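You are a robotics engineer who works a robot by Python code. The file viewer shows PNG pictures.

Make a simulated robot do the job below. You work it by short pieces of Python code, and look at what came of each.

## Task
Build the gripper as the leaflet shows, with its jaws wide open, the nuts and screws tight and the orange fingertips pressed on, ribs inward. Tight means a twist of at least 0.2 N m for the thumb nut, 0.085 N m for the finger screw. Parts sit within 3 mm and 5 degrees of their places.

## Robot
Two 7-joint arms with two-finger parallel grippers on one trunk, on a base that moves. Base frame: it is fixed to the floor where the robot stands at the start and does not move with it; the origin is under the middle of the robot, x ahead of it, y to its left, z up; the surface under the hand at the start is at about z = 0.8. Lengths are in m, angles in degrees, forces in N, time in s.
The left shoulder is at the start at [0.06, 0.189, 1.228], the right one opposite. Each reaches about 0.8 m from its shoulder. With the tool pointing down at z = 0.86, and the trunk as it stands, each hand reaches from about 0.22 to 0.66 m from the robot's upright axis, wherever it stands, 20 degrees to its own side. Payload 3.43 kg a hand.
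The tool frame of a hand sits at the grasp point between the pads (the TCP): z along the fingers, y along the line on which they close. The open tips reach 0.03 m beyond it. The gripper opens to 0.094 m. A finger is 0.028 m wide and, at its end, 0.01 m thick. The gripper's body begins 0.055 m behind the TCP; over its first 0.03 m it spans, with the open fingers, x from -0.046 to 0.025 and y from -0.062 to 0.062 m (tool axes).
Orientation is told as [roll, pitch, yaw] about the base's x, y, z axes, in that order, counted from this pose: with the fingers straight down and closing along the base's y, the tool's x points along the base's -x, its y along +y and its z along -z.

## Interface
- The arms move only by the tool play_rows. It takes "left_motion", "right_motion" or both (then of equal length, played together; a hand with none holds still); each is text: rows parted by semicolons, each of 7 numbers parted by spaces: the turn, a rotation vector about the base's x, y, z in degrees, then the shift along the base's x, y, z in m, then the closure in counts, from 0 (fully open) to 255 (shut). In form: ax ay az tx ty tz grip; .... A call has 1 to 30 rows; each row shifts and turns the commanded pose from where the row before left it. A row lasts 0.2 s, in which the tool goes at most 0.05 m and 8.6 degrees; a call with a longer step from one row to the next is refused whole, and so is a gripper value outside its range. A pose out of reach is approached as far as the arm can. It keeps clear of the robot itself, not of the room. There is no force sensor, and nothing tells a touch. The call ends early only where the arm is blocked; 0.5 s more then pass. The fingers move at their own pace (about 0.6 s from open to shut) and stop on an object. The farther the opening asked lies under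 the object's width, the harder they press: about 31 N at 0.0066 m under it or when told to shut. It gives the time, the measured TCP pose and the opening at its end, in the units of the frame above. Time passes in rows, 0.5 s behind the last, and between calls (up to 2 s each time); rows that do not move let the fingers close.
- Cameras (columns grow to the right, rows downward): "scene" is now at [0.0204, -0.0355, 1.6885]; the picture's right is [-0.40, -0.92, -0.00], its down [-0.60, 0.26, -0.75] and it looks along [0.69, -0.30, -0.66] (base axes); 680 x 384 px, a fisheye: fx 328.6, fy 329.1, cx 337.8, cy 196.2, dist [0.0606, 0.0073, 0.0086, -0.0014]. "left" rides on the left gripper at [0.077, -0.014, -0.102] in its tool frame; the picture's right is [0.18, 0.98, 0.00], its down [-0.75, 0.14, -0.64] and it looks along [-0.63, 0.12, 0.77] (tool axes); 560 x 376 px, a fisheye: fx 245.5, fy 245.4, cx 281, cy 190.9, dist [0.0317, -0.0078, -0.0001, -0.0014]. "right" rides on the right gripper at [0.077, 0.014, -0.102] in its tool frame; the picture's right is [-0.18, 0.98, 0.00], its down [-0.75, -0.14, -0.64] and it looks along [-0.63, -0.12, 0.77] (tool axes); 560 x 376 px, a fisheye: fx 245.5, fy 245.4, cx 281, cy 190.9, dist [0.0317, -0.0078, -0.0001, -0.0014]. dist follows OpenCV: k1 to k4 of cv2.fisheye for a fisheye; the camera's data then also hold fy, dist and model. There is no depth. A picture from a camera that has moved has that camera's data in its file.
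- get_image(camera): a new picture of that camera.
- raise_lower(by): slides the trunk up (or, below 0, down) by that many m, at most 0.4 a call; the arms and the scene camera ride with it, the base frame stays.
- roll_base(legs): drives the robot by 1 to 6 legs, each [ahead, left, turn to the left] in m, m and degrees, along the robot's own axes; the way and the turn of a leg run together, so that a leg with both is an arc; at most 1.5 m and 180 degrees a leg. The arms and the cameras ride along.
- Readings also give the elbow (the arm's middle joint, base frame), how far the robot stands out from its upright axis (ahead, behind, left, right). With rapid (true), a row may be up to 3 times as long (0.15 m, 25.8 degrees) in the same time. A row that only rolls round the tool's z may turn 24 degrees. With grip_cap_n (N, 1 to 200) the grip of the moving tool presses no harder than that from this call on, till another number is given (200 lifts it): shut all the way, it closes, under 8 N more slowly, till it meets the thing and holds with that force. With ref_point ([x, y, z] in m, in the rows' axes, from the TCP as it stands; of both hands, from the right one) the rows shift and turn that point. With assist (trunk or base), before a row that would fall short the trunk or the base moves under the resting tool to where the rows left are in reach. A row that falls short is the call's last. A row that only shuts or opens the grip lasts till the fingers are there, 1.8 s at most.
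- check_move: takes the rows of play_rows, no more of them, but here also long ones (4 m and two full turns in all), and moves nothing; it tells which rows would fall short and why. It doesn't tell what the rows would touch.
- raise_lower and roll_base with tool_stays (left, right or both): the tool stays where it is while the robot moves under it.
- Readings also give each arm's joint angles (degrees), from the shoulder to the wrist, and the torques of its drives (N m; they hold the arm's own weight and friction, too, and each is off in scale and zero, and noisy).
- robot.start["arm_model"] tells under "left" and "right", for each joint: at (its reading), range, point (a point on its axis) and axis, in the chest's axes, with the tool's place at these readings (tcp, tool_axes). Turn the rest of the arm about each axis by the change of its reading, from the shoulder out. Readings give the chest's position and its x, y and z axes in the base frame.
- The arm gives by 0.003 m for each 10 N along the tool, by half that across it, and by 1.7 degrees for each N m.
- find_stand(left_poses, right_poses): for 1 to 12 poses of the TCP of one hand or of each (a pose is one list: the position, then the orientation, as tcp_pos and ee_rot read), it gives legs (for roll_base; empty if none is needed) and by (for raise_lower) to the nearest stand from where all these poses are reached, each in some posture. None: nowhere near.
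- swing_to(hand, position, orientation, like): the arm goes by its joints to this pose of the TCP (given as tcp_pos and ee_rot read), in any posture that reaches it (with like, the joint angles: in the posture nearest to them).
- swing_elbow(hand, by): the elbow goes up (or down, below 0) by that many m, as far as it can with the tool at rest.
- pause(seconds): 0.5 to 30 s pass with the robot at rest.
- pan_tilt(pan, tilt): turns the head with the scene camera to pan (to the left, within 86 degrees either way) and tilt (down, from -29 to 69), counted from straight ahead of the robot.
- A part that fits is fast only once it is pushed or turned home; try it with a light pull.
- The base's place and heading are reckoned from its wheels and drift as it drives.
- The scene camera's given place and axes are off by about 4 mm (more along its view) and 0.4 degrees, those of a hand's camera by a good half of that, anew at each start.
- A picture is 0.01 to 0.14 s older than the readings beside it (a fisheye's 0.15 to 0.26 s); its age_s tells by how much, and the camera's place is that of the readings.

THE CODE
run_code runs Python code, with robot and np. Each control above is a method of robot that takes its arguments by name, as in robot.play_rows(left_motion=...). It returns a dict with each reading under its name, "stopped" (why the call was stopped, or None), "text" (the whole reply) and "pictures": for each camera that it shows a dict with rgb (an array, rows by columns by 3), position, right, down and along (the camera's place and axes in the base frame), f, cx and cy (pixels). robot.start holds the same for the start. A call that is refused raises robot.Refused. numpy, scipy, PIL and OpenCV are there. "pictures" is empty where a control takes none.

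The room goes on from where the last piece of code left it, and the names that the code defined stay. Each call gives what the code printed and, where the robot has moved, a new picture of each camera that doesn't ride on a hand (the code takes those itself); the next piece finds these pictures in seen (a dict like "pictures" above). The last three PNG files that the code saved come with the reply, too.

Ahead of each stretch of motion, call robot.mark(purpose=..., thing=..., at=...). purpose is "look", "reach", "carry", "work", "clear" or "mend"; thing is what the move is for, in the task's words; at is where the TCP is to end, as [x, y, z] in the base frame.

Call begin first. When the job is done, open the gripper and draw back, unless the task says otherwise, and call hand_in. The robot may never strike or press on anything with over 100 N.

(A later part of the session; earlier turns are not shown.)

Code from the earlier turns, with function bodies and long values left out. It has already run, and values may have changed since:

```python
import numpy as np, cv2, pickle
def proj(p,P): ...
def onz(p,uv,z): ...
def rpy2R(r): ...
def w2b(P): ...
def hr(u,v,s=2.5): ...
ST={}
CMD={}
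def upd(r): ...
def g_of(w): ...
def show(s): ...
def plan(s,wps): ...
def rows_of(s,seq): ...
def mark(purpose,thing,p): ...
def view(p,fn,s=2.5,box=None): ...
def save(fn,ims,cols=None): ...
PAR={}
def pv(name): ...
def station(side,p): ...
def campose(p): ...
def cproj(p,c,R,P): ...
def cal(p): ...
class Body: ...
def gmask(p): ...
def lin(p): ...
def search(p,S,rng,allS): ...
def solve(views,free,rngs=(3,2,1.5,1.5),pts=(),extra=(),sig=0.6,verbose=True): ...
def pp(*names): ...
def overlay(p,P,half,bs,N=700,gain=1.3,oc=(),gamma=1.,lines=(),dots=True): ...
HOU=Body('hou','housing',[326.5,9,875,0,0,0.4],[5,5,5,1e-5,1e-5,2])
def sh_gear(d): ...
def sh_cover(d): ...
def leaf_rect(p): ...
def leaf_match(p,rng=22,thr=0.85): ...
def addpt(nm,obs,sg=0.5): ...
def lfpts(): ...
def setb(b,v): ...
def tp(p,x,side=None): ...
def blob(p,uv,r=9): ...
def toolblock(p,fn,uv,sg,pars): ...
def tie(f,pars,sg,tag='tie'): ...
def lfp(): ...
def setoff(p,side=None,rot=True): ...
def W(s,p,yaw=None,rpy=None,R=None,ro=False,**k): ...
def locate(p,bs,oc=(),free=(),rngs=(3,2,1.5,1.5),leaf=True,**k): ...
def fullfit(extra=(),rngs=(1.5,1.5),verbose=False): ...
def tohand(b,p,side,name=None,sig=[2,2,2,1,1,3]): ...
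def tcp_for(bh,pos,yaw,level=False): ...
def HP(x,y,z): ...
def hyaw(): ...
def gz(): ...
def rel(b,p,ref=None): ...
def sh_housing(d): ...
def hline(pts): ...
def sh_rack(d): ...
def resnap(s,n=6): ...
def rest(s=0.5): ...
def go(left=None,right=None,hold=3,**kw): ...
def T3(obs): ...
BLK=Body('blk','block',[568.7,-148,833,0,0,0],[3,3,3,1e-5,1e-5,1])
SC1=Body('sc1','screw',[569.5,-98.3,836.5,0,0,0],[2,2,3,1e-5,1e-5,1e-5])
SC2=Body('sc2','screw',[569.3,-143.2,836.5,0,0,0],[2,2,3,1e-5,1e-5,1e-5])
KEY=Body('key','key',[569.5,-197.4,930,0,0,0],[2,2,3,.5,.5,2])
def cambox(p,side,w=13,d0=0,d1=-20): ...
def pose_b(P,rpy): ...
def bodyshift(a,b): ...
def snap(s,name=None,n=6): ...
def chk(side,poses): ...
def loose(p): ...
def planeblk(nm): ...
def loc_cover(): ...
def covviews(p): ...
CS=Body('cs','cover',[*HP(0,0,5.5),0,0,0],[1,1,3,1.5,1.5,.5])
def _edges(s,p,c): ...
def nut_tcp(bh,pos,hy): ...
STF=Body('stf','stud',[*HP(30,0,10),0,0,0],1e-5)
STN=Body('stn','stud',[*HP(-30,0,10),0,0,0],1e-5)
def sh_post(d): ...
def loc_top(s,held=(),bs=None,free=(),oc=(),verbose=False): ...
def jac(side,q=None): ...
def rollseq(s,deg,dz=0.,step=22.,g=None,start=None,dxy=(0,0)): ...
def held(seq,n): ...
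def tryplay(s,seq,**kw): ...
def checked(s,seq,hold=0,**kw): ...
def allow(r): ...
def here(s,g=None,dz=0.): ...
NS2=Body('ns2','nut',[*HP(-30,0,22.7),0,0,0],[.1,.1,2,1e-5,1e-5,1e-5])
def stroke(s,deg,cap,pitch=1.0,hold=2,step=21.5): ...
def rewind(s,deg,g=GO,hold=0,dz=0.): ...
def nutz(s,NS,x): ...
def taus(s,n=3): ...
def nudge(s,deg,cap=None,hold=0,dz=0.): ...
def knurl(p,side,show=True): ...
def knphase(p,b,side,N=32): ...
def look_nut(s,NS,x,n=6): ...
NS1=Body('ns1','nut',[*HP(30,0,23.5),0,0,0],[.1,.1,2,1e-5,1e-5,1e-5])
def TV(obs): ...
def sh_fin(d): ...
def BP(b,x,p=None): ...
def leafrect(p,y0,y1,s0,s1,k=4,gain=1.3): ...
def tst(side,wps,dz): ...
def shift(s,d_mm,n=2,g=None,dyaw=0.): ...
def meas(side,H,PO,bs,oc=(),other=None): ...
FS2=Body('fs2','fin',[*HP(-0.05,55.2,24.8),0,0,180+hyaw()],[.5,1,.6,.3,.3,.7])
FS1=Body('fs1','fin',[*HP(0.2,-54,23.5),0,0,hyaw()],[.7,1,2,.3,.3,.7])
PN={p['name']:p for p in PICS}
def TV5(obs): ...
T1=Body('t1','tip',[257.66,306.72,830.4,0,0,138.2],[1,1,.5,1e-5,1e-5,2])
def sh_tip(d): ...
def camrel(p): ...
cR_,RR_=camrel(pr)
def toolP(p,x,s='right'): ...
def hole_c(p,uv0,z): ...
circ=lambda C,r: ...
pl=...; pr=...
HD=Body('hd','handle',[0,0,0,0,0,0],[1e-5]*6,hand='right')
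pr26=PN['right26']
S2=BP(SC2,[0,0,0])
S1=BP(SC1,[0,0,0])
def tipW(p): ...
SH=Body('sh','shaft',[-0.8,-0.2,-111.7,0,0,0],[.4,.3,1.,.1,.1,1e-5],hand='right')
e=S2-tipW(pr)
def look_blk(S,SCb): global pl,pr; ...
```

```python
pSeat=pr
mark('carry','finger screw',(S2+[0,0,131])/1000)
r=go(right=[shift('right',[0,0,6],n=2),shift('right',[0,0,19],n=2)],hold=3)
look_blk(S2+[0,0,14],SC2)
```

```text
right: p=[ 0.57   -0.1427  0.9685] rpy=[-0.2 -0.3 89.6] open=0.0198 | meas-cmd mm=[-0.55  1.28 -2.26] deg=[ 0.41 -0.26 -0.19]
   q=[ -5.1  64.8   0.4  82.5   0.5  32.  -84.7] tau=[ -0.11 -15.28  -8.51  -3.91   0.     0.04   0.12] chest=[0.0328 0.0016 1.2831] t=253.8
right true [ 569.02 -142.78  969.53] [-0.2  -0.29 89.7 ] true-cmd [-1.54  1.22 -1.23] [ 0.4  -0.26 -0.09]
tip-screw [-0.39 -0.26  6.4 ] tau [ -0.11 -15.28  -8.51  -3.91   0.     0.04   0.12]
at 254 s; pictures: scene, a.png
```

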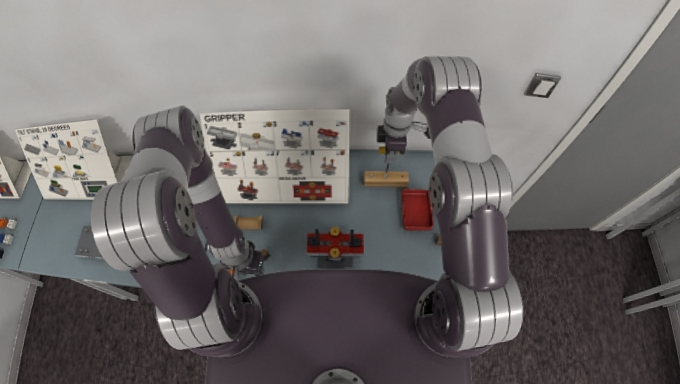

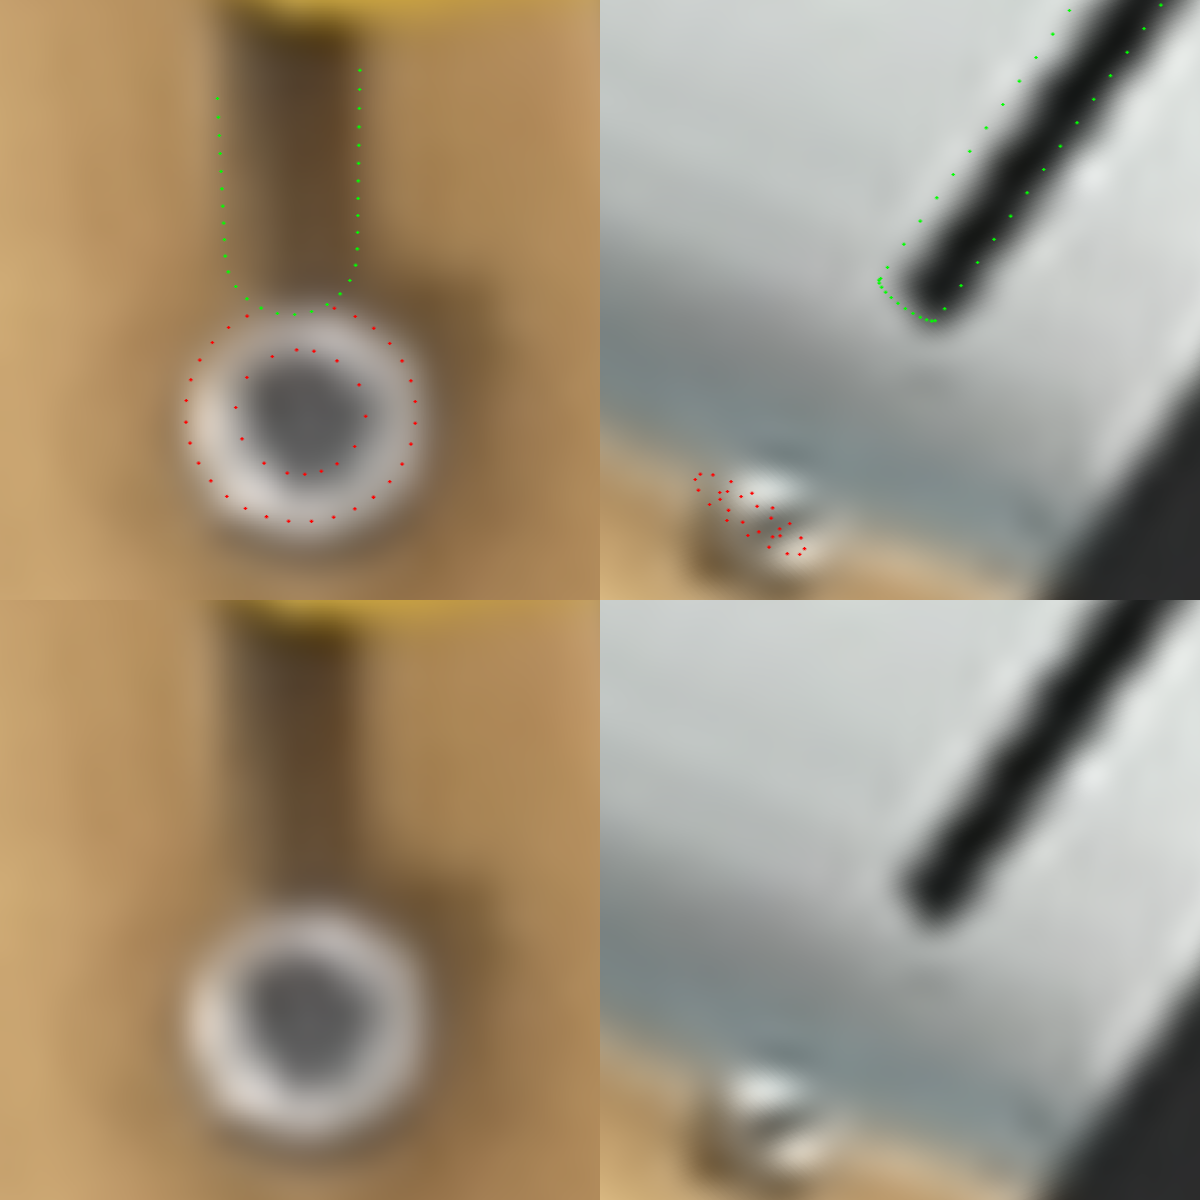

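```python
print([ (j['range']) for j in robot.start['arm_model']['left']['joints']] if 'joints' in robot.start['arm_model']['left'] else robot.start['arm_model']['left'])
# the right hand's fingers as the left camera sees them, and the left's own pads
ims=[overlay(PN['left18'],toolP(PN['left18'],[0,47,15],'left'),30,[],700,gain=1.5,lines=[[toolP(PN['left18'],[x,ST0/2,z],'left') for x,z in((-14,0),(-14,30),(14,30),(14,0))]]) for ST0 in [PN['left18']['st']['left']['o']*1000]]
p=PN['left18']; o=p['st']['left']['o']*1000; print(o)
ims=[overlay(p,toolP(p,[0,sg*o/2,15],'left'),25,[],750,gain=1.5,lines=[[toolP(p,[x,sg*o/2,z],'left') for x,z in((-14,0),(-14,30),(14,30),(14,0))],[toolP(p,[x,sg*o/2,z],'left') for x,z in((-10,24),(10,24))],[toolP(p,[x,sg*o/2,z],'left') for x,z in((0,0),(0,30))]]) for sg in(1,-1)]
save('a.png',ims)
```

```text
{'at': [5.04, 33.37, 10.8, 90.46, 0.0, 45.34, -5.04], 'range': [[-129.0, 129.0], [-18.0, 155.0], [-26.0, 95.0], [2.0, 147.0], [-164.0, 164.0], [-115.0, 55.0], [-172.0, 172.0]], 'point': [[0.0585, 0.1897, -0.0997], [0.0584, 0.1898, 0.0003], [0.1452, 0.1975, 0.133], [0.28, 0.2095, 0.2229], [0.3657, 0.217, 0.1869], [0.4963, 0.2284, 0.0578], [0.4964, 0.2284, -0.0122]], 'axis': [[-0.0013, 0.0008, 1.0], [-0.0879, 0.9961, -0.0009], [-0.0879, 0.9961, -0.0009], [-0.0879, 0.9961, -0.0009], [-0.7098, -0.062, 0.7017], [-0.0878, 0.9961, -0.0008], [-0.0017, 0.0007, 1.0]], 'slides': [False, False, False, False, False, False, False], 'tcp': [0.4966, 0.2283, -0.1472], 'tool_axes': [[-1.0, 0.0, -0.0017], [0.0, 1.0, -0.0007], [0.0017, -0.0007, -1.0]]}
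93.7
at 254 s; pictures: a.png
```

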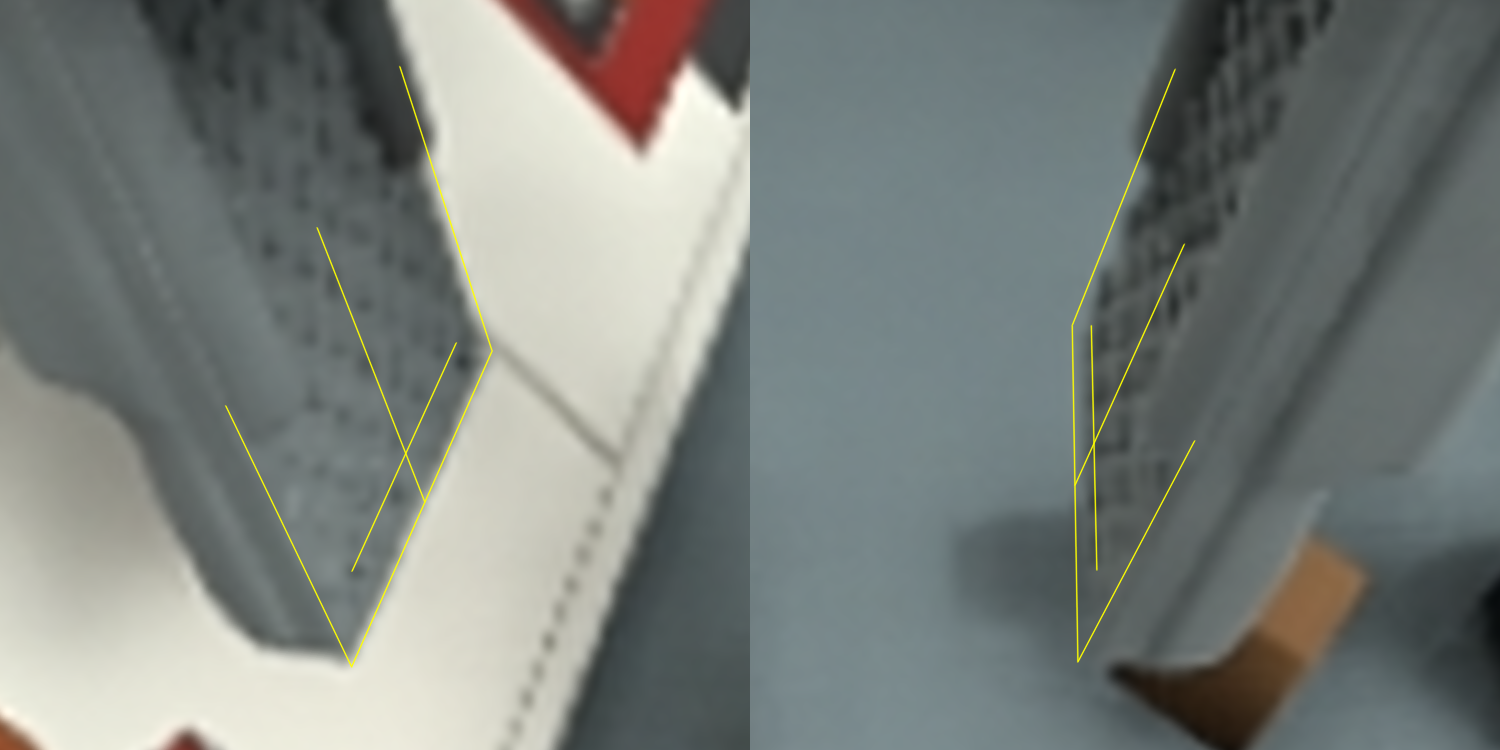

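```python
for uv in[(1035,803),(560,832),(610,835),(205,757)]:
    print(uv,np.round(onz(cal(pl),hr(*uv),0.0)*1000))
for z in(0.15,0.25,0.35):
    print(z,[np.round(onz(cal(pl),hr(*uv),z)*1000)[:2] for uv in[(718,930),(740,850),(800,822),(970,810),(1025,845),(1045,930)]])
def topview(p,z,x0=-350,x1=450,y0=-700,y1=600,k=1):
    xx,yy=np.meshgrid(np.arange(x1,x0,-1/k),np.arange(y1,y0,-1/k),indexing='ij'); P=np.stack([xx,yy,np.full_like(xx,z)],-1)/1000
    m=proj(cal(p),P).astype(np.float32); return np.clip(cv2.remap(p.get('f32',p['rgb'].astype(np.float32)),m[...,0],m[...,1],cv2.INTER_LINEAR)*1.6,0,255).astype(np.uint8)
save('a.png',[topview(pl,0)]); view(PN['right44'],'b.png',2); view(PN['right1'],'c.png',2)
r=robot.find_stand(left_poses=[[*w2b(np.array([570,-143,860])/1000),0,0,-51-90],[*w2b(np.array([570,-98,860])/1000),0,0,-51+90]]); print(r['text'])
```

```text
(1035, 803) [ 269. -338.    0.]
(560, 832) [255. 438.   0.]
(610, 835) [257. 360.   0.]
(205, 757) [ 260. 1157.    0.]
0.15 [array([121., 199.]), array([228., 172.]), array([264.,  92.]), array([ 259., -149.]), array([ 195., -227.]), array([  66., -243.])]
0.25 [array([127., 203.]), array([221., 178.]), array([253., 108.]), array([ 249., -104.]), array([ 192., -173.]), array([  78., -188.])]
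0.35 [array([133., 206.]), array([215., 185.]), array([242., 124.]), array([238., -60.]), array([ 189., -120.]), array([  90., -132.])]
legs: [[0.15, -0.075, 0.0]]
by: 0.0
at 254 s; pictures: scene, a.png, b.png, c.png
```

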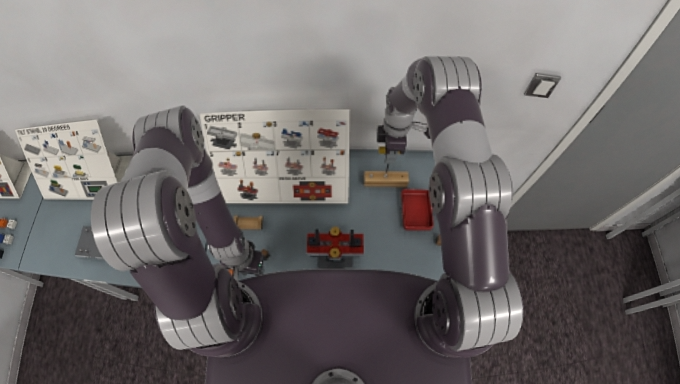

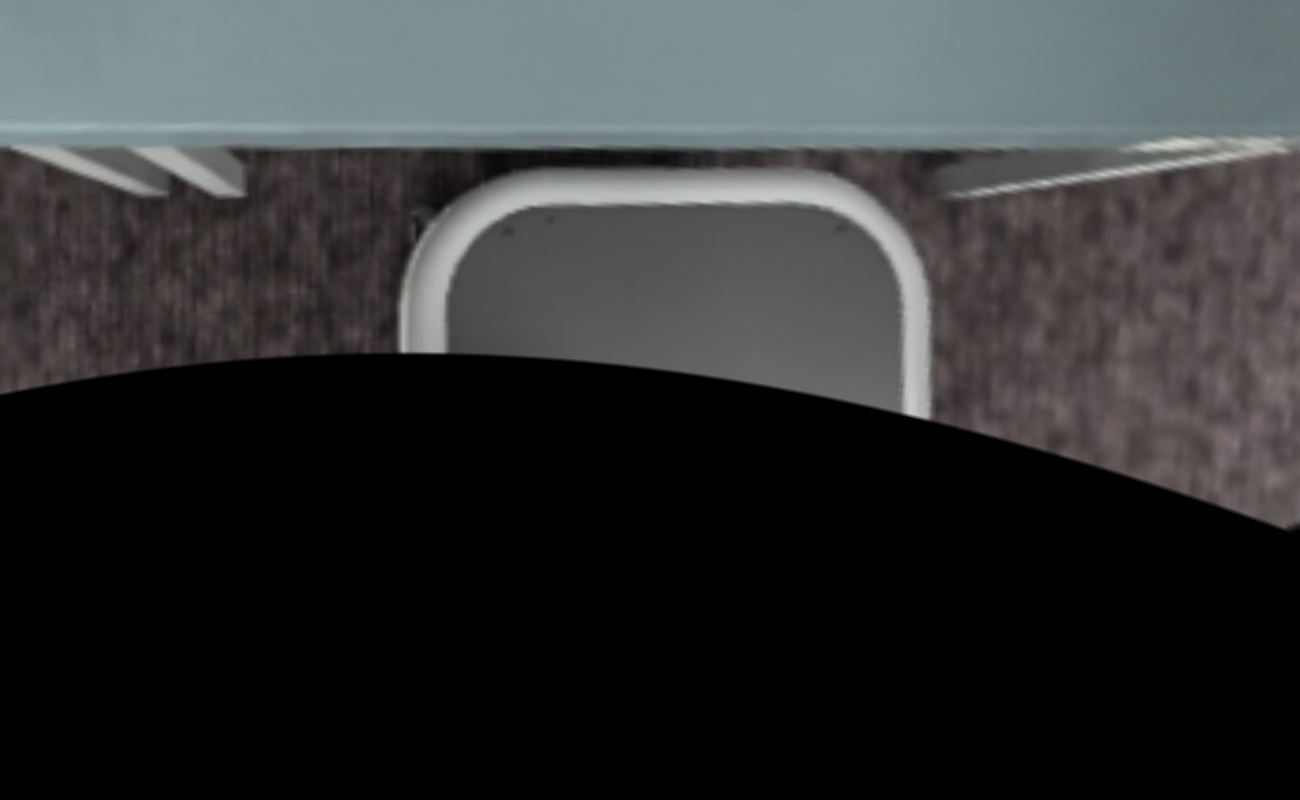

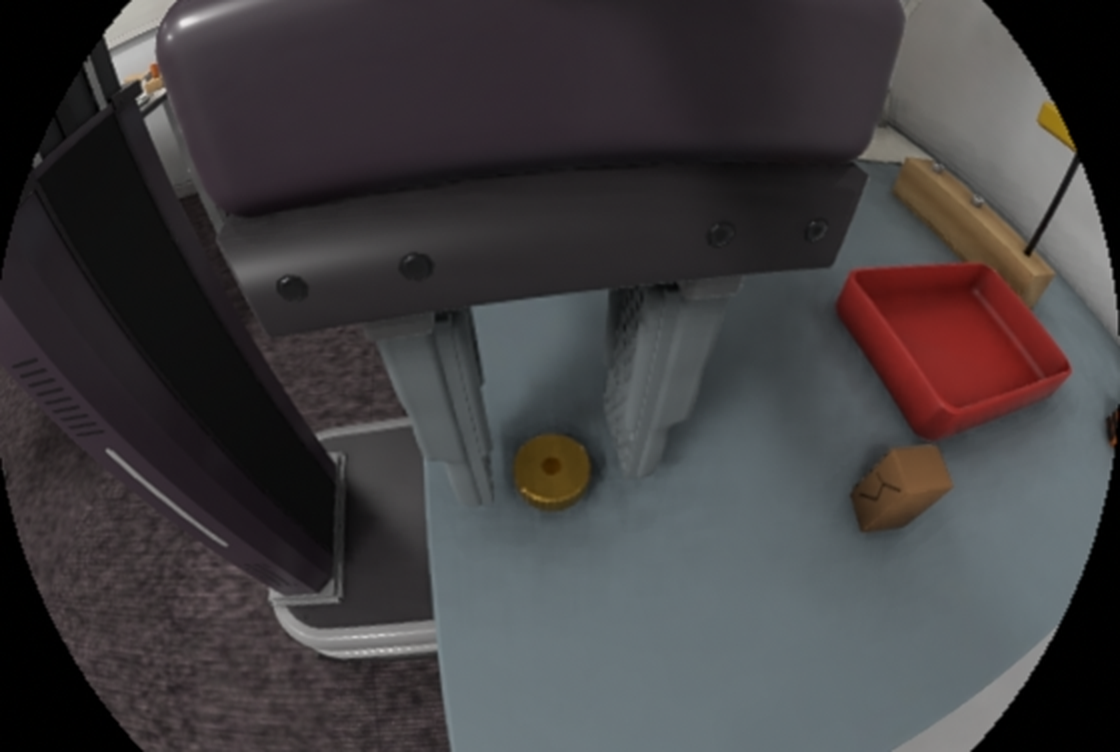

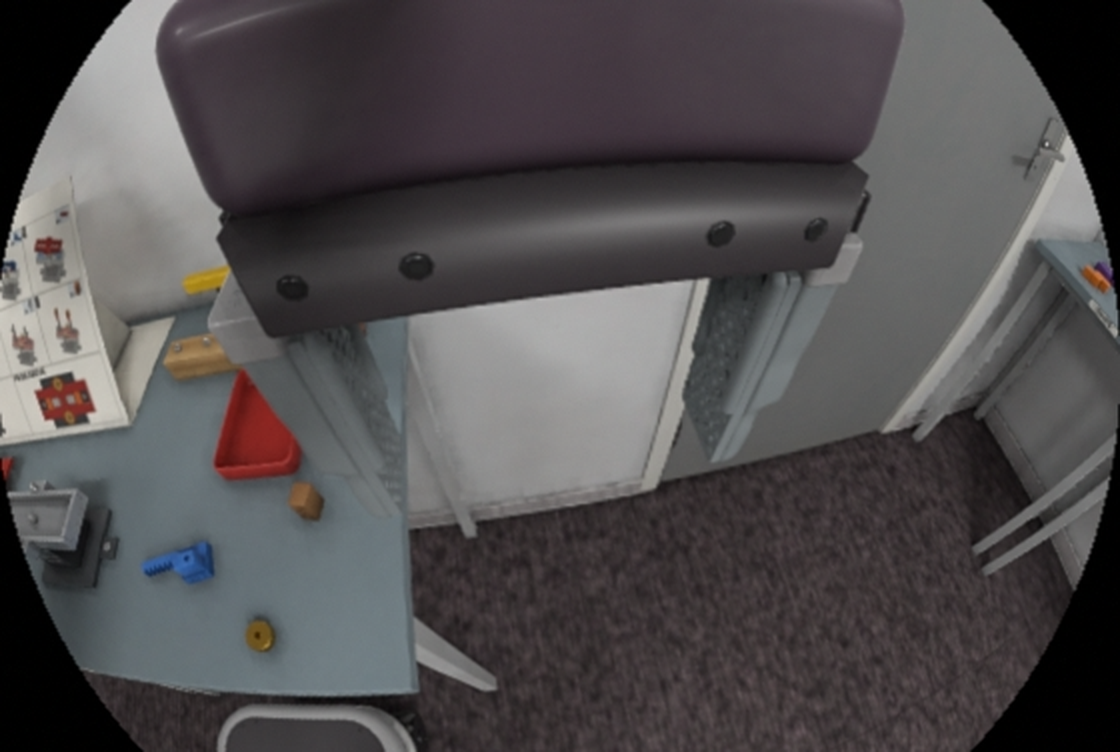

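```python
def tst2(wl,wr,sh):
    a={}
    N=0; seqs={}
    for s,wps in(('left',wl),('right',wr)):
        seqs[s]=plan(s,[W(s,np.array(P)-sh,y,n=n) for P,y,n in wps])
    N=max(len(v) for v in seqs.values()); assert N<=30,N
    r=robot.check_move(**{s+'_motion':'; '.join(rows_of(s,v+[v[-1]]*(N-len(v)))) for s,v in seqs.items()})
    return r['text'][:330].replace('\n',' ')
for sh in([15,-70,0],[0,-100,0],[25,-50,0]):
    sh=np.array(sh); print(sh)
    park=[((400,-330,1000),90,2)]
    print(' A',tst2([((350,190,1000),10,2),((480,-60,1000),70,2),((570,-102,900),90,1),((570,-102,860),90,1),((500,-90,960),90,1),((330,-51,980),90,2),((330,-51,935),90,1),((400,-70,1000),45,1),((500,-139,960),-45,2),((570,-139,900),-90,1),((570,-139,860),-90,1),((450,0,980),-90,2),((330,76,980),-90,1),((330,76,935),-90,1)],park,sh))
    L=[((250,230,900),-10,2)]
    print(' B',tst2(L,[((450,-100,1050),150,2),((330,72,1050),210,2),((330,72,1020),210,1),((330,72,1015),100,4),((330,72,1015),-10,4),((330,72,1015),-110,4)],sh))
    print(' C',tst2(L,[((450,-100,1050),150,2),((330,-47,1050),210,2),((330,-47,1020),210,1),((330,-47,1015),100,4),((330,-47,1015),-10,4),((330,-47,1015),-120,4)],sh))
    print(' D',tst2([((257,307,880),-42,2),((257,307,836),-42,1),((300,220,940),-20,2),((330,56,1010),0,3),((330,56,965),0,1),((330,100,1020),0,1),((330,250,1020),0,2)],[((576,-326,900),41,2),((576,-326,836),41,1),((576,-326,900),41,6),((330,-31,1020),0,4),((330,-31,965),0,1)],sh))
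```

```text
[ 15 -70   0]
 A every row is in reach
 B every row is in reach
 C every row is in reach
 D every row is in reach
[   0 -100    0]
 A every row is in reach
 B every row is in reach
 C every row is in reach
 D every row is in reach
[ 25 -50   0]
 A every row is in reach
 B every row is in reach
 C every row is in reach
 D left hand would fall short: row 7, 8 (row 7: the arm would meet the robot's body; short by 0.057 m and 5.0 degrees; another posture of the arm reaches the last pose; with assist the robot looks for a place from which the rows are in reach)
at 254 s; pictures: scene
```

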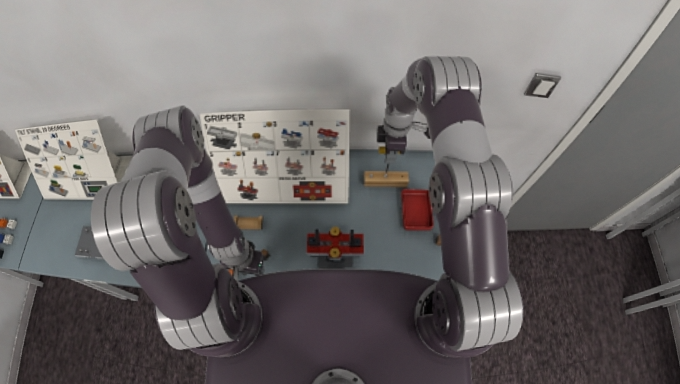

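```python
MR=gmask(pr)
# also mask the handle
Vh=HD.verts(pr); c_,R_=campose(pr); cv2.fillConvexPoly(MR,cv2.convexHull(np.round(cproj(pr,c_,R_,Vh)).astype(np.int32)),1)
pts=np.array([HP(0,-59,25),HP(0,-59,50),HP(0,60,25),HP(0,60,50),S1,S2])
out=[]
for x in range(360,561,20):
  for y in range(-400,-259,20):
    for z in(965,985,1005):
      for yaw in range(0,221,10):
        T=rpy2R([0,0,yaw]); c=np.array([x,y,z])+T@cR_; R=T@RR_
        if (((pts-c)@R)[:,2]<0).any(): continue
        uv=cproj(pr,c,R,pts); ok=(uv>5).all(1)&(uv[:,0]<554)&(uv[:,1]<370)&(np.hypot(*(uv-[281,191]).T)<262)
        ok[ok]&=MR[uv[ok,1].astype(int),uv[ok,0].astype(int)]==0
        dmin=min(np.hypot(x-570,y+139),np.hypot(x-330,y+51),np.hypot(c[0]-570,c[1]+139)+40,np.hypot(c[0]-330,c[1]+128)+70)
        d=pts[2]-c
        if ok[:4].all() and dmin>215: out.append((ok[4:].sum(),x,y,z,yaw,np.linalg.norm(pts[0]-c),np.linalg.norm(pts[5]-c),np.degrees(np.arctan2(-d[0],d[1])),dmin))
out=np.array(out); print(len(out))
for k in(2,1,0):
    o=out[(out[:,0]==k)&(out[:,7]>22)]; o=o[np.argsort(o[:,5])]; print(np.round(o[:10]))
```

```text
621
[[   2.  420. -300.  965.  170.  364.  303.   22.  220.]
 [   2.  420. -300.  985.  170.  373.  319.   22.  220.]
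 [   2.  440. -320.  965.  180.  380.  302.   25.  223.]
 [   2.  420. -300. 1005.  170.  383.  334.   22.  220.]
 [   2.  440. -320.  985.  180.  389.  318.   25.  223.]
 [   2.  420. -320. 1005.  180.  390.  337.   22.  235.]
 [   2.  440. -320. 1005.  180.  399.  334.   25.  223.]
 [   2.  440. -340.  965.  170.  404.  325.   23.  239.]
 [   2.  440. -340.  985.  180.  404.  330.   24.  239.]
 [   2.  460. -340.  965.  180.  405.  313.   26.  229.]]
[[   1.  420. -300.  965.  180.  355.  295.   23.  220.]
 [   1.  420. -300.  985.  180.  365.  310.   23.  220.]
 [   1.  420. -300. 1005.  180.  375.  327.   23.  220.]
 [   1.  420. -320.  985.  180.  380.  322.   22.  235.]
 [   1.  440. -340.  965.  180.  395.  315.   24.  239.]
 [   1.  460. -340.  965.  190.  395.  304.   27.  229.]
 [   1.  460. -340.  985.  190.  404.  319.   27.  229.]
 [   1.  440. -360.  965.  180.  411.  329.   23.  256.]
 [   1.  460. -360.  985.  190.  419.  332.   26.  247.]
 [   1.  480. -360.  965.  190.  421.  315.   28.  239.]]
[[   0.  420. -300.  965.  190.  346.  287.   24.  216.]
 [   0.  420. -300.  985.  190.  356.  303.   24.  216.]
 [   0.  420. -300. 1005.  190.  366.  320.   24.  216.]
 [   0.  420. -320.  985.  190.  370.  314.   23.  234.]
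 [   0.  440. -320.  965.  190.  370.  294.   26.  223.]
 [   0.  420. -320.  965.  180.  370.  307.   22.  235.]
 [   0.  440. -320.  985.  190.  380.  310.   26.  223.]
 [   0.  420. -320. 1005.  190.  381.  330.   23.  234.]
 [   0.  440. -320. 1005.  190.  390.  326.   26.  223.]
 [   0.  440. -340.  985.  190.  394.  322.   25.  239.]]
at 254 s; pictures: none, as the robot has not moved
```

```python
b0={s:ST[s]['p'].copy() for s in('left','right')}; ch0=ST['chest'][0].copy()
mark('reach','finger screw',(S1+[0,-5.5,35])/1000)
r=robot.roll_base(legs=[[0.005,-0.085,0]],tool_stays='left'); upd(r); print(r['stopped'],r['robot x, y, heading'],ST['chest'][0]-ch0)
for s in('left','right'):
    print(s,(ST[s]['p']-b0[s])*1000)
CMD['right']['p']=CMD['right']['p']+(ST['chest'][0]-ch0)*[1,1,0]
for s in('left','right'): show(s)
pl=snap('left'); pr=snap('right')
for p in(pl,pr): PAR[station(p['cam'],p)]['s'][:]=[5,5,1.5,.1,.1,.8]
locate(pl,[HOU,CS,T1,FS2,STF,BLK],[STN,FS1,NS1,NS2],rngs=(6,4,3,2,1.5,1.2)); setoff(pl)
locate(pr,[BLK,HOU,CS],[STF,STN,HD,SH,FS1,FS2,NS1,NS2],rngs=(6,4,3,2,1.5,1.2)); setoff(pr)
save('a.png',[overlay(pl,HP(0,20,0),100,[HOU,CS,FS2,FS1],700),overlay(pr,(570,-190,830),70,[BLK,SH],700)])
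```

```text
None [0.1885, -0.0796, -50.7] [ 0.0048 -0.088  -0.001 ]
left [ 1.1433 -2.0839 -1.8   ]
right [  4.735  -86.3156   0.5   ]
left: p=[0.2508 0.2288 0.8971] rpy=[-0.2  0.3 -9.6] open=0.0344 | meas-cmd mm=[ 0.07  0.94 -2.65] deg=[-0.15  0.33  0.4 ]
   q=[ 39.1  26.7  68.4  98.    0.1 -12.8 -49.1] tau=[-0.3  -8.41 -5.9   0.52  0.14  0.12 -0.07] chest=[ 0.0376 -0.0864  1.2821] t=256.5
right: p=[ 0.5747 -0.229   0.969 ] rpy=[-0.2 -0.3 89.6] open=0.0198 | meas-cmd mm=[-0.59  2.98 -1.76] deg=[ 0.41 -0.26 -0.19]
   q=[ -5.1  64.8   0.4  82.4   0.5  32.  -84.6] tau=[ -0.06 -15.32  -8.53  -3.8    0.05   0.07   0.06] chest=[ 0.0376 -0.0864  1.2821] t=256.5
left114/hou n=202 med=0.32 | left114/cs n=285 med=0.40 | left114/t1 n=108 med=0.35 | left114/fs2 n=243 med=0.20 | left114/blk n=35 med=0.31
left true [249.24 231.07 898.48] [-0.3   0.23 -9.78] true-cmd [-1.45  3.24 -1.27] [-0.25  0.28  0.23]
right115/blk n=50 med=0.13 | right115/hou n=96 med=0.18 | right115/cs n=155 med=0.22
right true [ 574.47 -227.69  969.48] [-0.23 -0.29 89.7 ] true-cmd [-0.87  4.33 -1.28] [ 0.4  -0.29 -0.09]
at 257 s; pictures: scene, a.png
```

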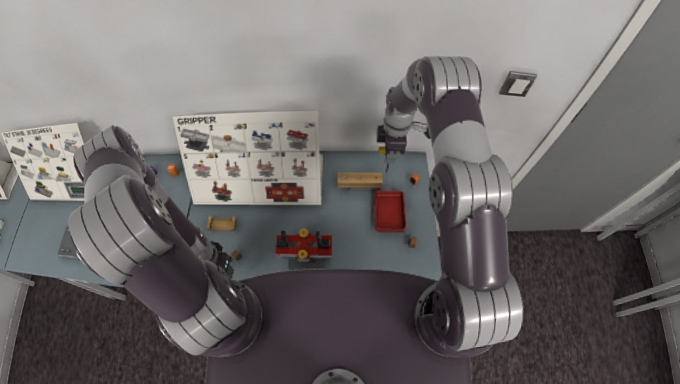

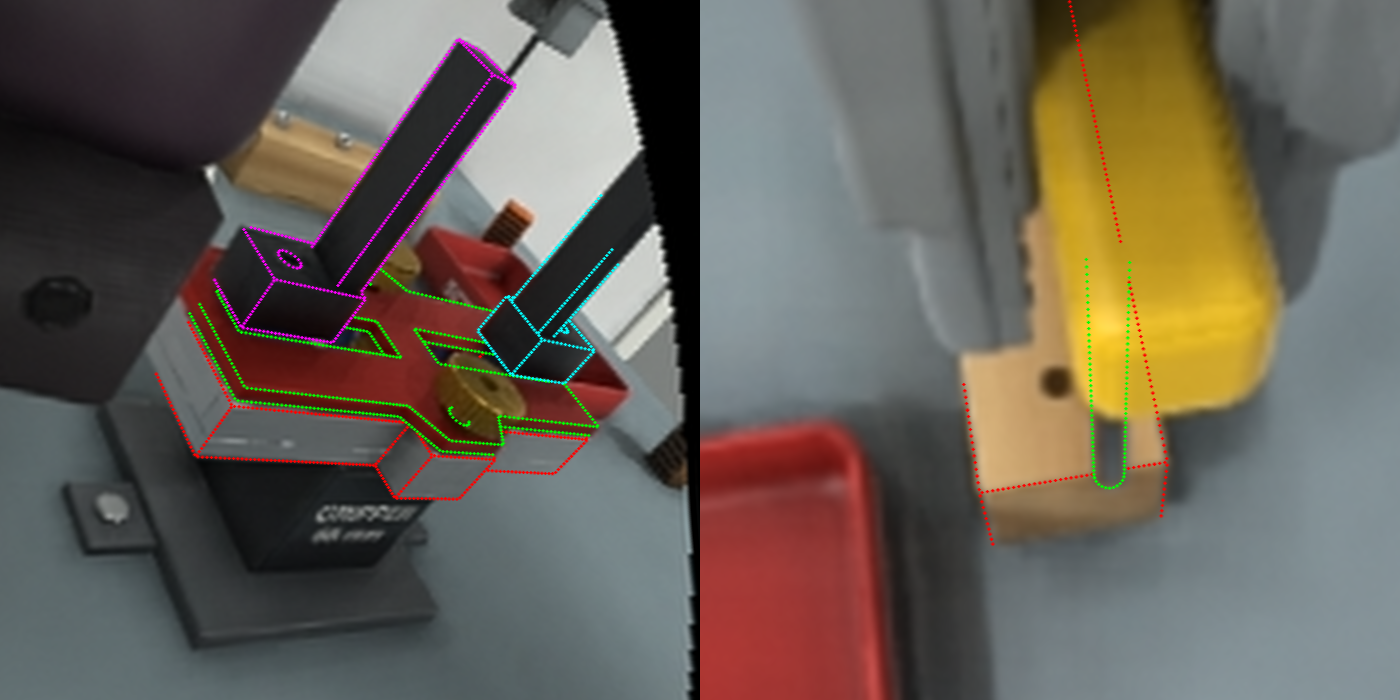

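```python
OFFC=5.5
G1=S1+[0,-OFFC,0]; G1[2]=862.2
wr=[W('right',(430,-310,975),175,n=11)]
wl=[W('left',(345,195,940),14,n=4),W('left',(415,70,975),45,n=4,g=g_of(0.020)),W('left',(470,-75,965),76,n=4),W('left',(548,-108,905),88,n=3),W('left',G1+[0,0,11],90,n=3,ro=True)]
c=go(left=wl,right=wr,check=True)
if 'every row' in c['text']:
    mark('reach','finger screw',G1/1000)
    r=go(left=wl,right=wr,hold=3)
    pl=snap('left'); pr=snap('right'); loose(pl); loose(pr)
    locate(pl,[BLK,SC1,SC2,HOU,CS],[STF,STN,FS1,FS2,NS1,NS2],rngs=(4,3,2,1.5,1.2)); setoff(pl)
    locate(pr,[BLK,HOU,CS,FS1,FS2],[STF,STN,HD,SH,NS1,NS2],rngs=(4,3,2,1.5,1.2)); setoff(pr)
    save('a.png',[overlay(pl,S1,30,[SC1,SC2,BLK],800,gain=1.4),overlay(pr,S1+[0,0,10],40,[SC1,SC2,BLK],800,gain=1.3)]); view(pl,'b.png'); view(pr,'c.png')
```

```text
right hand would fall short: row 11 (row 11: joint 7 at its end (1 is at the shoulder); short by 0.008 m and 4.0 degrees; another posture of the arm reaches the last pose; with assist the robot looks for a place from which the rows are in reach)
at 257 s; pictures: scene
```

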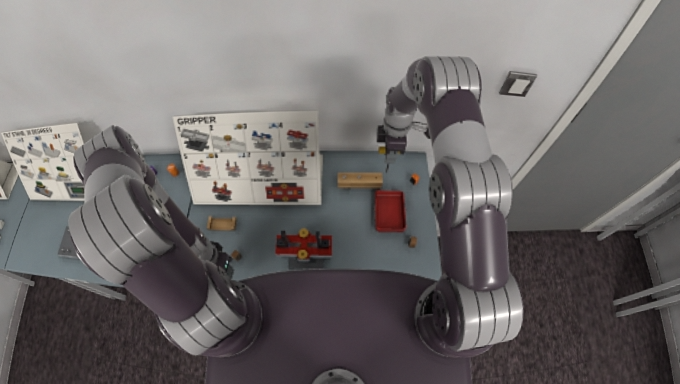

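```python
out=[]
for x in range(340,561,20):
  for y in range(-400,-259,20):
    for z in(965,985,1005):
      for yaw in range(20,166,5):
        if yaw>165+np.degrees(np.arctan2(y+276,x-96)): continue
        T=rpy2R([0,0,yaw]); c=np.array([x,y,z])+T@cR_; R=T@RR_
        if (((pts-c)@R)[:,2]<0).any(): continue
        uv=cproj(pr,c,R,pts); ok=(uv>5).all(1)&(uv[:,0]<554)&(uv[:,1]<370)&(np.hypot(*(uv-[281,191]).T)<262)
        ok[ok]&=MR[uv[ok,1].astype(int),uv[ok,0].astype(int)]==0
        dmin=min(np.hypot(x-570,y+139),np.hypot(x-330,y+51),np.hypot(c[0]-570,c[1]+139)+40,np.hypot(c[0]-330,c[1]+128)+70)
        d=pts[2]-c
        if ok[:2].all() and dmin>215: out.append((ok[2:4].sum(),ok[4:].sum(),x,y,z,yaw,np.linalg.norm(pts[0]-c),np.linalg.norm(pts[5]-c),np.degrees(np.arctan2(-d[0],d[1])),dmin))
out=np.array(out); print(len(out))
for k in(2,1,0):
    o=out[(out[:,0]==2)&(out[:,1]==k)&(out[:,8]>15)]; o=o[np.argsort(o[:,6])]; print(np.round(o[:10]))
```

```text
1046
[]
[]
[[   2.    0.  520. -360.  965.   55.  427.  371.   16.  227.]
 [   2.    0.  520. -360.  965.   60.  432.  373.   16.  227.]
 [   2.    0.  520. -360.  985.   55.  435.  384.   16.  227.]
 [   2.    0.  520. -360.  965.   65.  437.  375.   16.  227.]
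 [   2.    0.  520. -360. 1005.   50.  438.  395.   15.  227.]
 [   2.    0.  540. -360.  965.   60.  439.  369.   18.  223.]
 [   2.    0.  520. -360.  985.   60.  440.  386.   16.  227.]
 [   2.    0.  540. -360.  985.   55.  441.  379.   18.  223.]
 [   2.    0.  520. -360. 1005.   55.  444.  397.   16.  227.]
 [   2.    0.  540. -360.  965.   65.  444.  371.   18.  223.]]
at 257 s; pictures: none, as the robot has not moved
```

```python
for k in(2,1,0):
    o=out[(out[:,1]==k)]; o=o[np.argsort(o[:,6])]; print(np.round(o[:8]))
```

```text
[[   2.    2.  340. -280. 1005.  155.  353.  364.   11.  229.]
 [   2.    2.  360. -280. 1005.  160.  354.  351.   14.  231.]
 [   2.    2.  340. -300. 1005.  155.  369.  375.   10.  249.]]
[[   2.    1.  360. -280.  985.  160.  343.  336.   14.  231.]
 [   2.    1.  340. -300.  985.  155.  358.  361.   10.  249.]]
[[   0.    0.  380. -280.  965.   20.  299.  383.   -4.  234.]
 [   0.    0.  360. -280.  965.   20.  302.  397.   -7.  231.]
 [   0.    0.  400. -280.  965.   25.  304.  371.   -1.  221.]
 [   0.    0.  380. -280.  965.   25.  304.  384.   -4.  234.]
 [   1.    0.  340. -280.  965.   20.  305.  412.  -10.  229.]
 [   1.    0.  360. -280.  965.   25.  307.  399.   -7.  231.]
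 [   1.    0.  400. -280.  965.   30.  309.  372.   -0.  221.]
 [   0.    0.  400. -280.  985.   20.  310.  382.   -1.  221.]]
at 257 s; pictures: none, as the robot has not moved
```

```python
wr=[W('right',(360,-287,1002),158,n=9)]
c=go(left=wl,right=wr,check=True)
if 'every row' in c['text']:
    mark('reach','finger screw',G1/1000)
    r=go(left=wl,right=wr,hold=3)
    pl=snap('left'); pr=snap('right'); loose(pl); loose(pr)
    locate(pl,[BLK,SC1,SC2,HOU,CS],[STF,STN,FS1,FS2,NS1,NS2],rngs=(4,3,2,1.5,1.2)); setoff(pl)
    locate(pr,[BLK,HOU,CS,FS1,FS2],[STF,STN,HD,SH,NS1,NS2],rngs=(4,3,2,1.5,1.2)); setoff(pr)
    save('a.png',[overlay(pl,S1,30,[SC1,SC2,BLK],800,gain=1.4),overlay(pr,S1+[0,0,10],40,[SC1,SC2,BLK],800,gain=1.3)]); view(pl,'b.png'); view(pr,'c.png')
```

```text
every row is in reach
left: p=[ 0.5721 -0.1062  0.8737] rpy=[-0.4 -0.2 90. ] open=0.0201 | meas-cmd mm=[ 0.59  0.5  -0.77] deg=[-0.05 -0.12  0.22]
   q=[-24.1  90.5  -5.6  56.4  -0.5  38.3 114.1] tau=[ -0.73 -17.54 -10.96  -3.87   0.05   0.12   0.  ] chest=[ 0.0394 -0.0884  1.2908] t=262.2
right: p=[ 0.3593 -0.2868  1.0013] rpy=[  0.   -0.6 157.5] open=0.0198 | meas-cmd mm=[-1.6   4.52 -1.98] deg=[ 0.23  0.56 -0.5 ]
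   q=[   3.2   22.3   41.6  114.1    4.     2.5 -164.5] tau=[-0.23 -8.74 -5.99 -1.5   0.04  0.07  0.11] chest=[ 0.0394 -0.0884  1.2908] t=262.2
left116/blk n=170 med=0.16 | left116/sc1 n=36 med=0.70 | left116/sc2 n=56 med=0.39 | left116/hou n=139 med=0.35 | left116/cs n=220 med=0.37
left true [ 570.72 -104.7   874.45] [-0.44 -0.14 90.15] true-cmd [-0.76  1.98 -0.02] [-0.11 -0.16  0.37]
right117/blk n=100 med=0.16 | right117/hou n=123 med=0.17 | right117/cs n=191 med=0.37 | right117/fs1 n=121 med=0.33 | right117/fs2 n=115 med=0.27 | right117/pts n=2 med=0.09
right true [ 359.32 -288.33 1002.27] [  0.03  -0.61 157.71] true-cmd [-1.54  3.   -1.01] [ 0.2   0.57 -0.29]
at 262 s; pictures: scene, a.png, b.png, c.png
```

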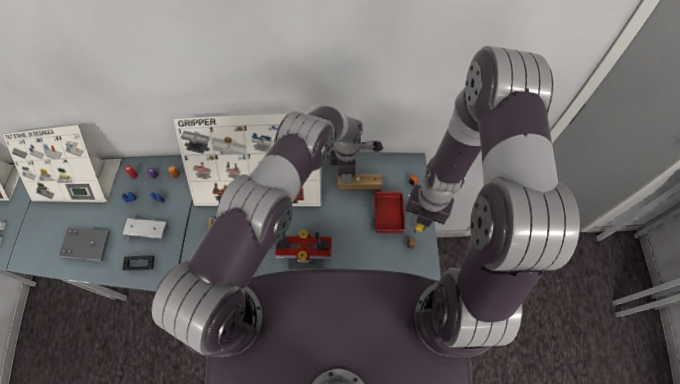

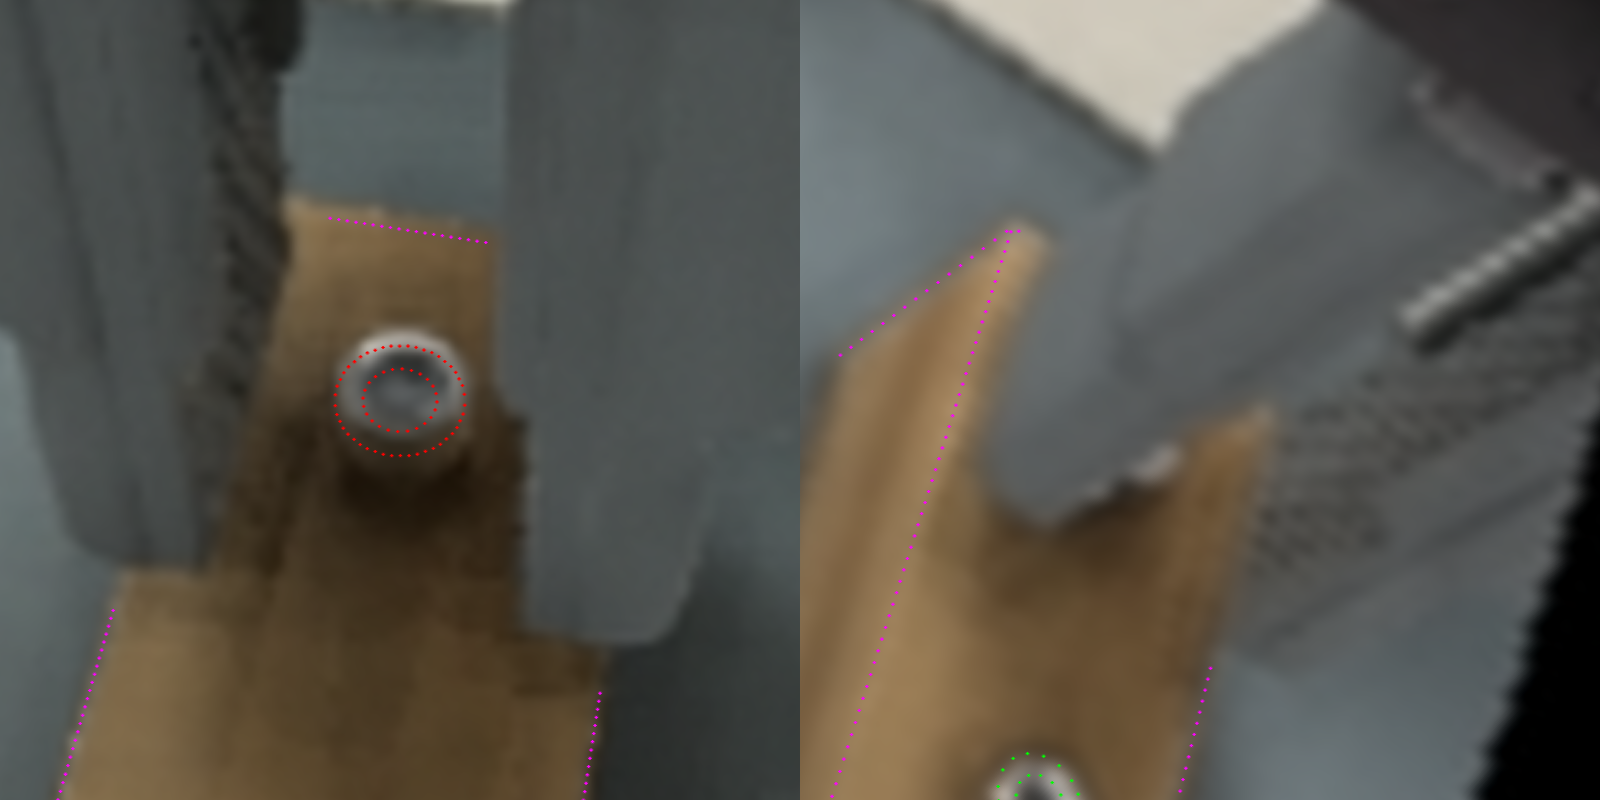

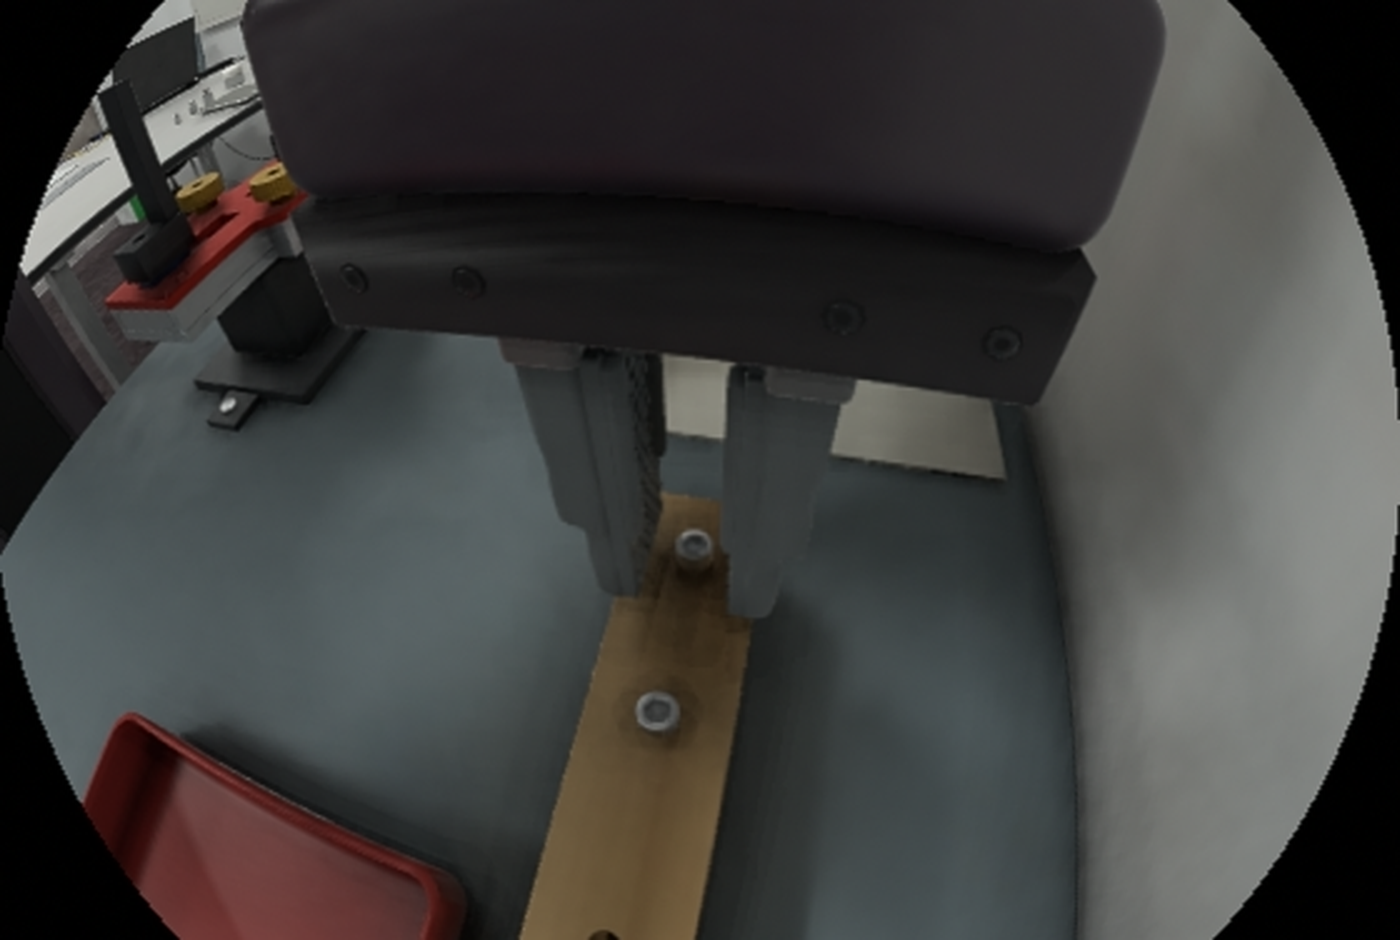

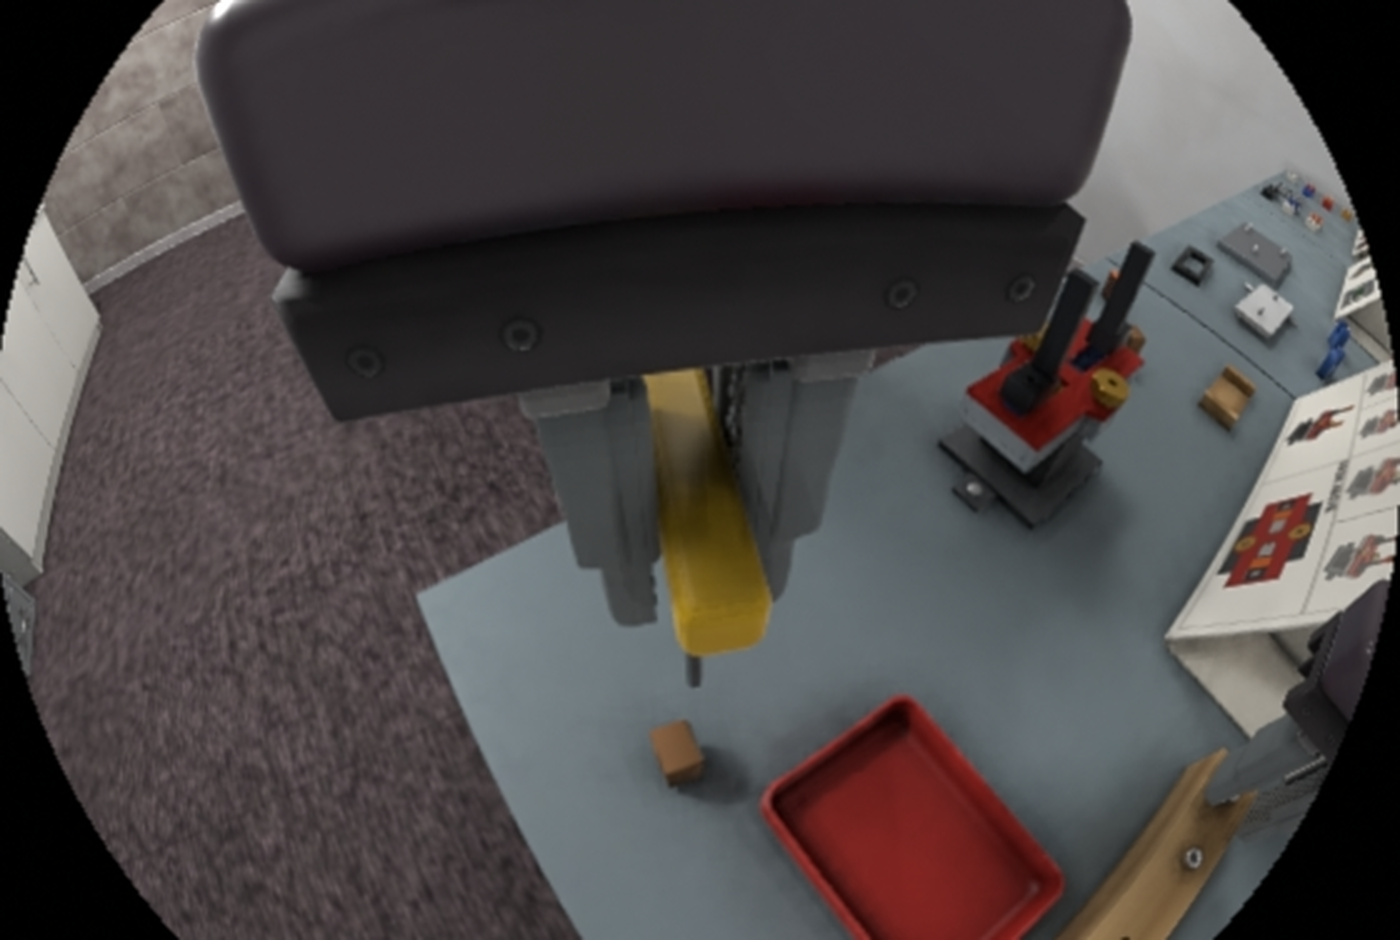

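```python
locate(pl,[BLK,HOU,CS,FS1],[STF,STN,FS2,NS1,NS2],rngs=(2,1.5,1.2)); setoff(pl)
for b in(SC1,SC2): PAR['B'+b.name]['s'][:]=[.8,.8,1.0,1e-5,1e-5,1e-5]
pv('B'+SC1.name)[1]+=0.7
res=solve([(pl,[SC1,SC2],[]),(pr,[SC2],[]),(pr26,[SC1],[KEY])],['B'+SC1.name,'B'+SC2.name,'Dscrew'],rngs=(1.5,1.2,1))
print(pv('B'+SC1.name),pv('B'+SC2.name),pv('Dscrew'),PAR['B'+SC1.name]['sd'])
S2=BP(SC2,[0,0,0]); S1=BP(SC1,[0,0,0])
L=lambda S:[circ(S*[1,1,0]+[0,0,831.4],5)]
save('a.png',[overlay(pl,S1-[0,0,2],11,[SC1],500,gain=2,lines=L(S1)),overlay(pl,S2-[0,0,2],11,[SC2],500,gain=2,lines=L(S2)),overlay(pr,S2-[0,0,2],11,[SC2],500,gain=1.3,lines=L(S2)),overlay(pl,S1-[0,0,2],11,[],500,gain=2),overlay(pl,S2-[0,0,2],11,[],500,gain=2),overlay(pr,S2-[0,0,2],11,[],500,gain=1.3)],3)
save('b.png',[overlay(pr,toolP(pr,[0,0,106]),14,[SH],700,gain=1.5,oc=[HD]),overlay(pr,toolP(pr,[0,0,106]),14,[],700,gain=1.5)])
```

```text
left116/blk n=173 med=0.20 | left116/hou n=140 med=0.25 | left116/cs n=220 med=0.39 | left116/fs1 n=170 med=0.25
left true [ 570.95 -105.68  874.24] [-0.36 -0.14 89.96] true-cmd [-0.53  0.99 -0.23] [-0.11 -0.08  0.19]
left116/sc1 n=49 med=0.15 | left116/sc2 n=56 med=0.18 | right117/sc2 n=28 med=0.28 | right26/sc1 n=28 med=0.24
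[570.1083 -97.713  837.6115   0.       0.       0.    ] [ 570.2199 -143.6626  837.252     0.        0.        0.    ] [4.7623 3.0271 6.    ] [0.122  0.3809 0.6091 0.     0.     0.    ]
at 262 s; pictures: a.png, b.png
```

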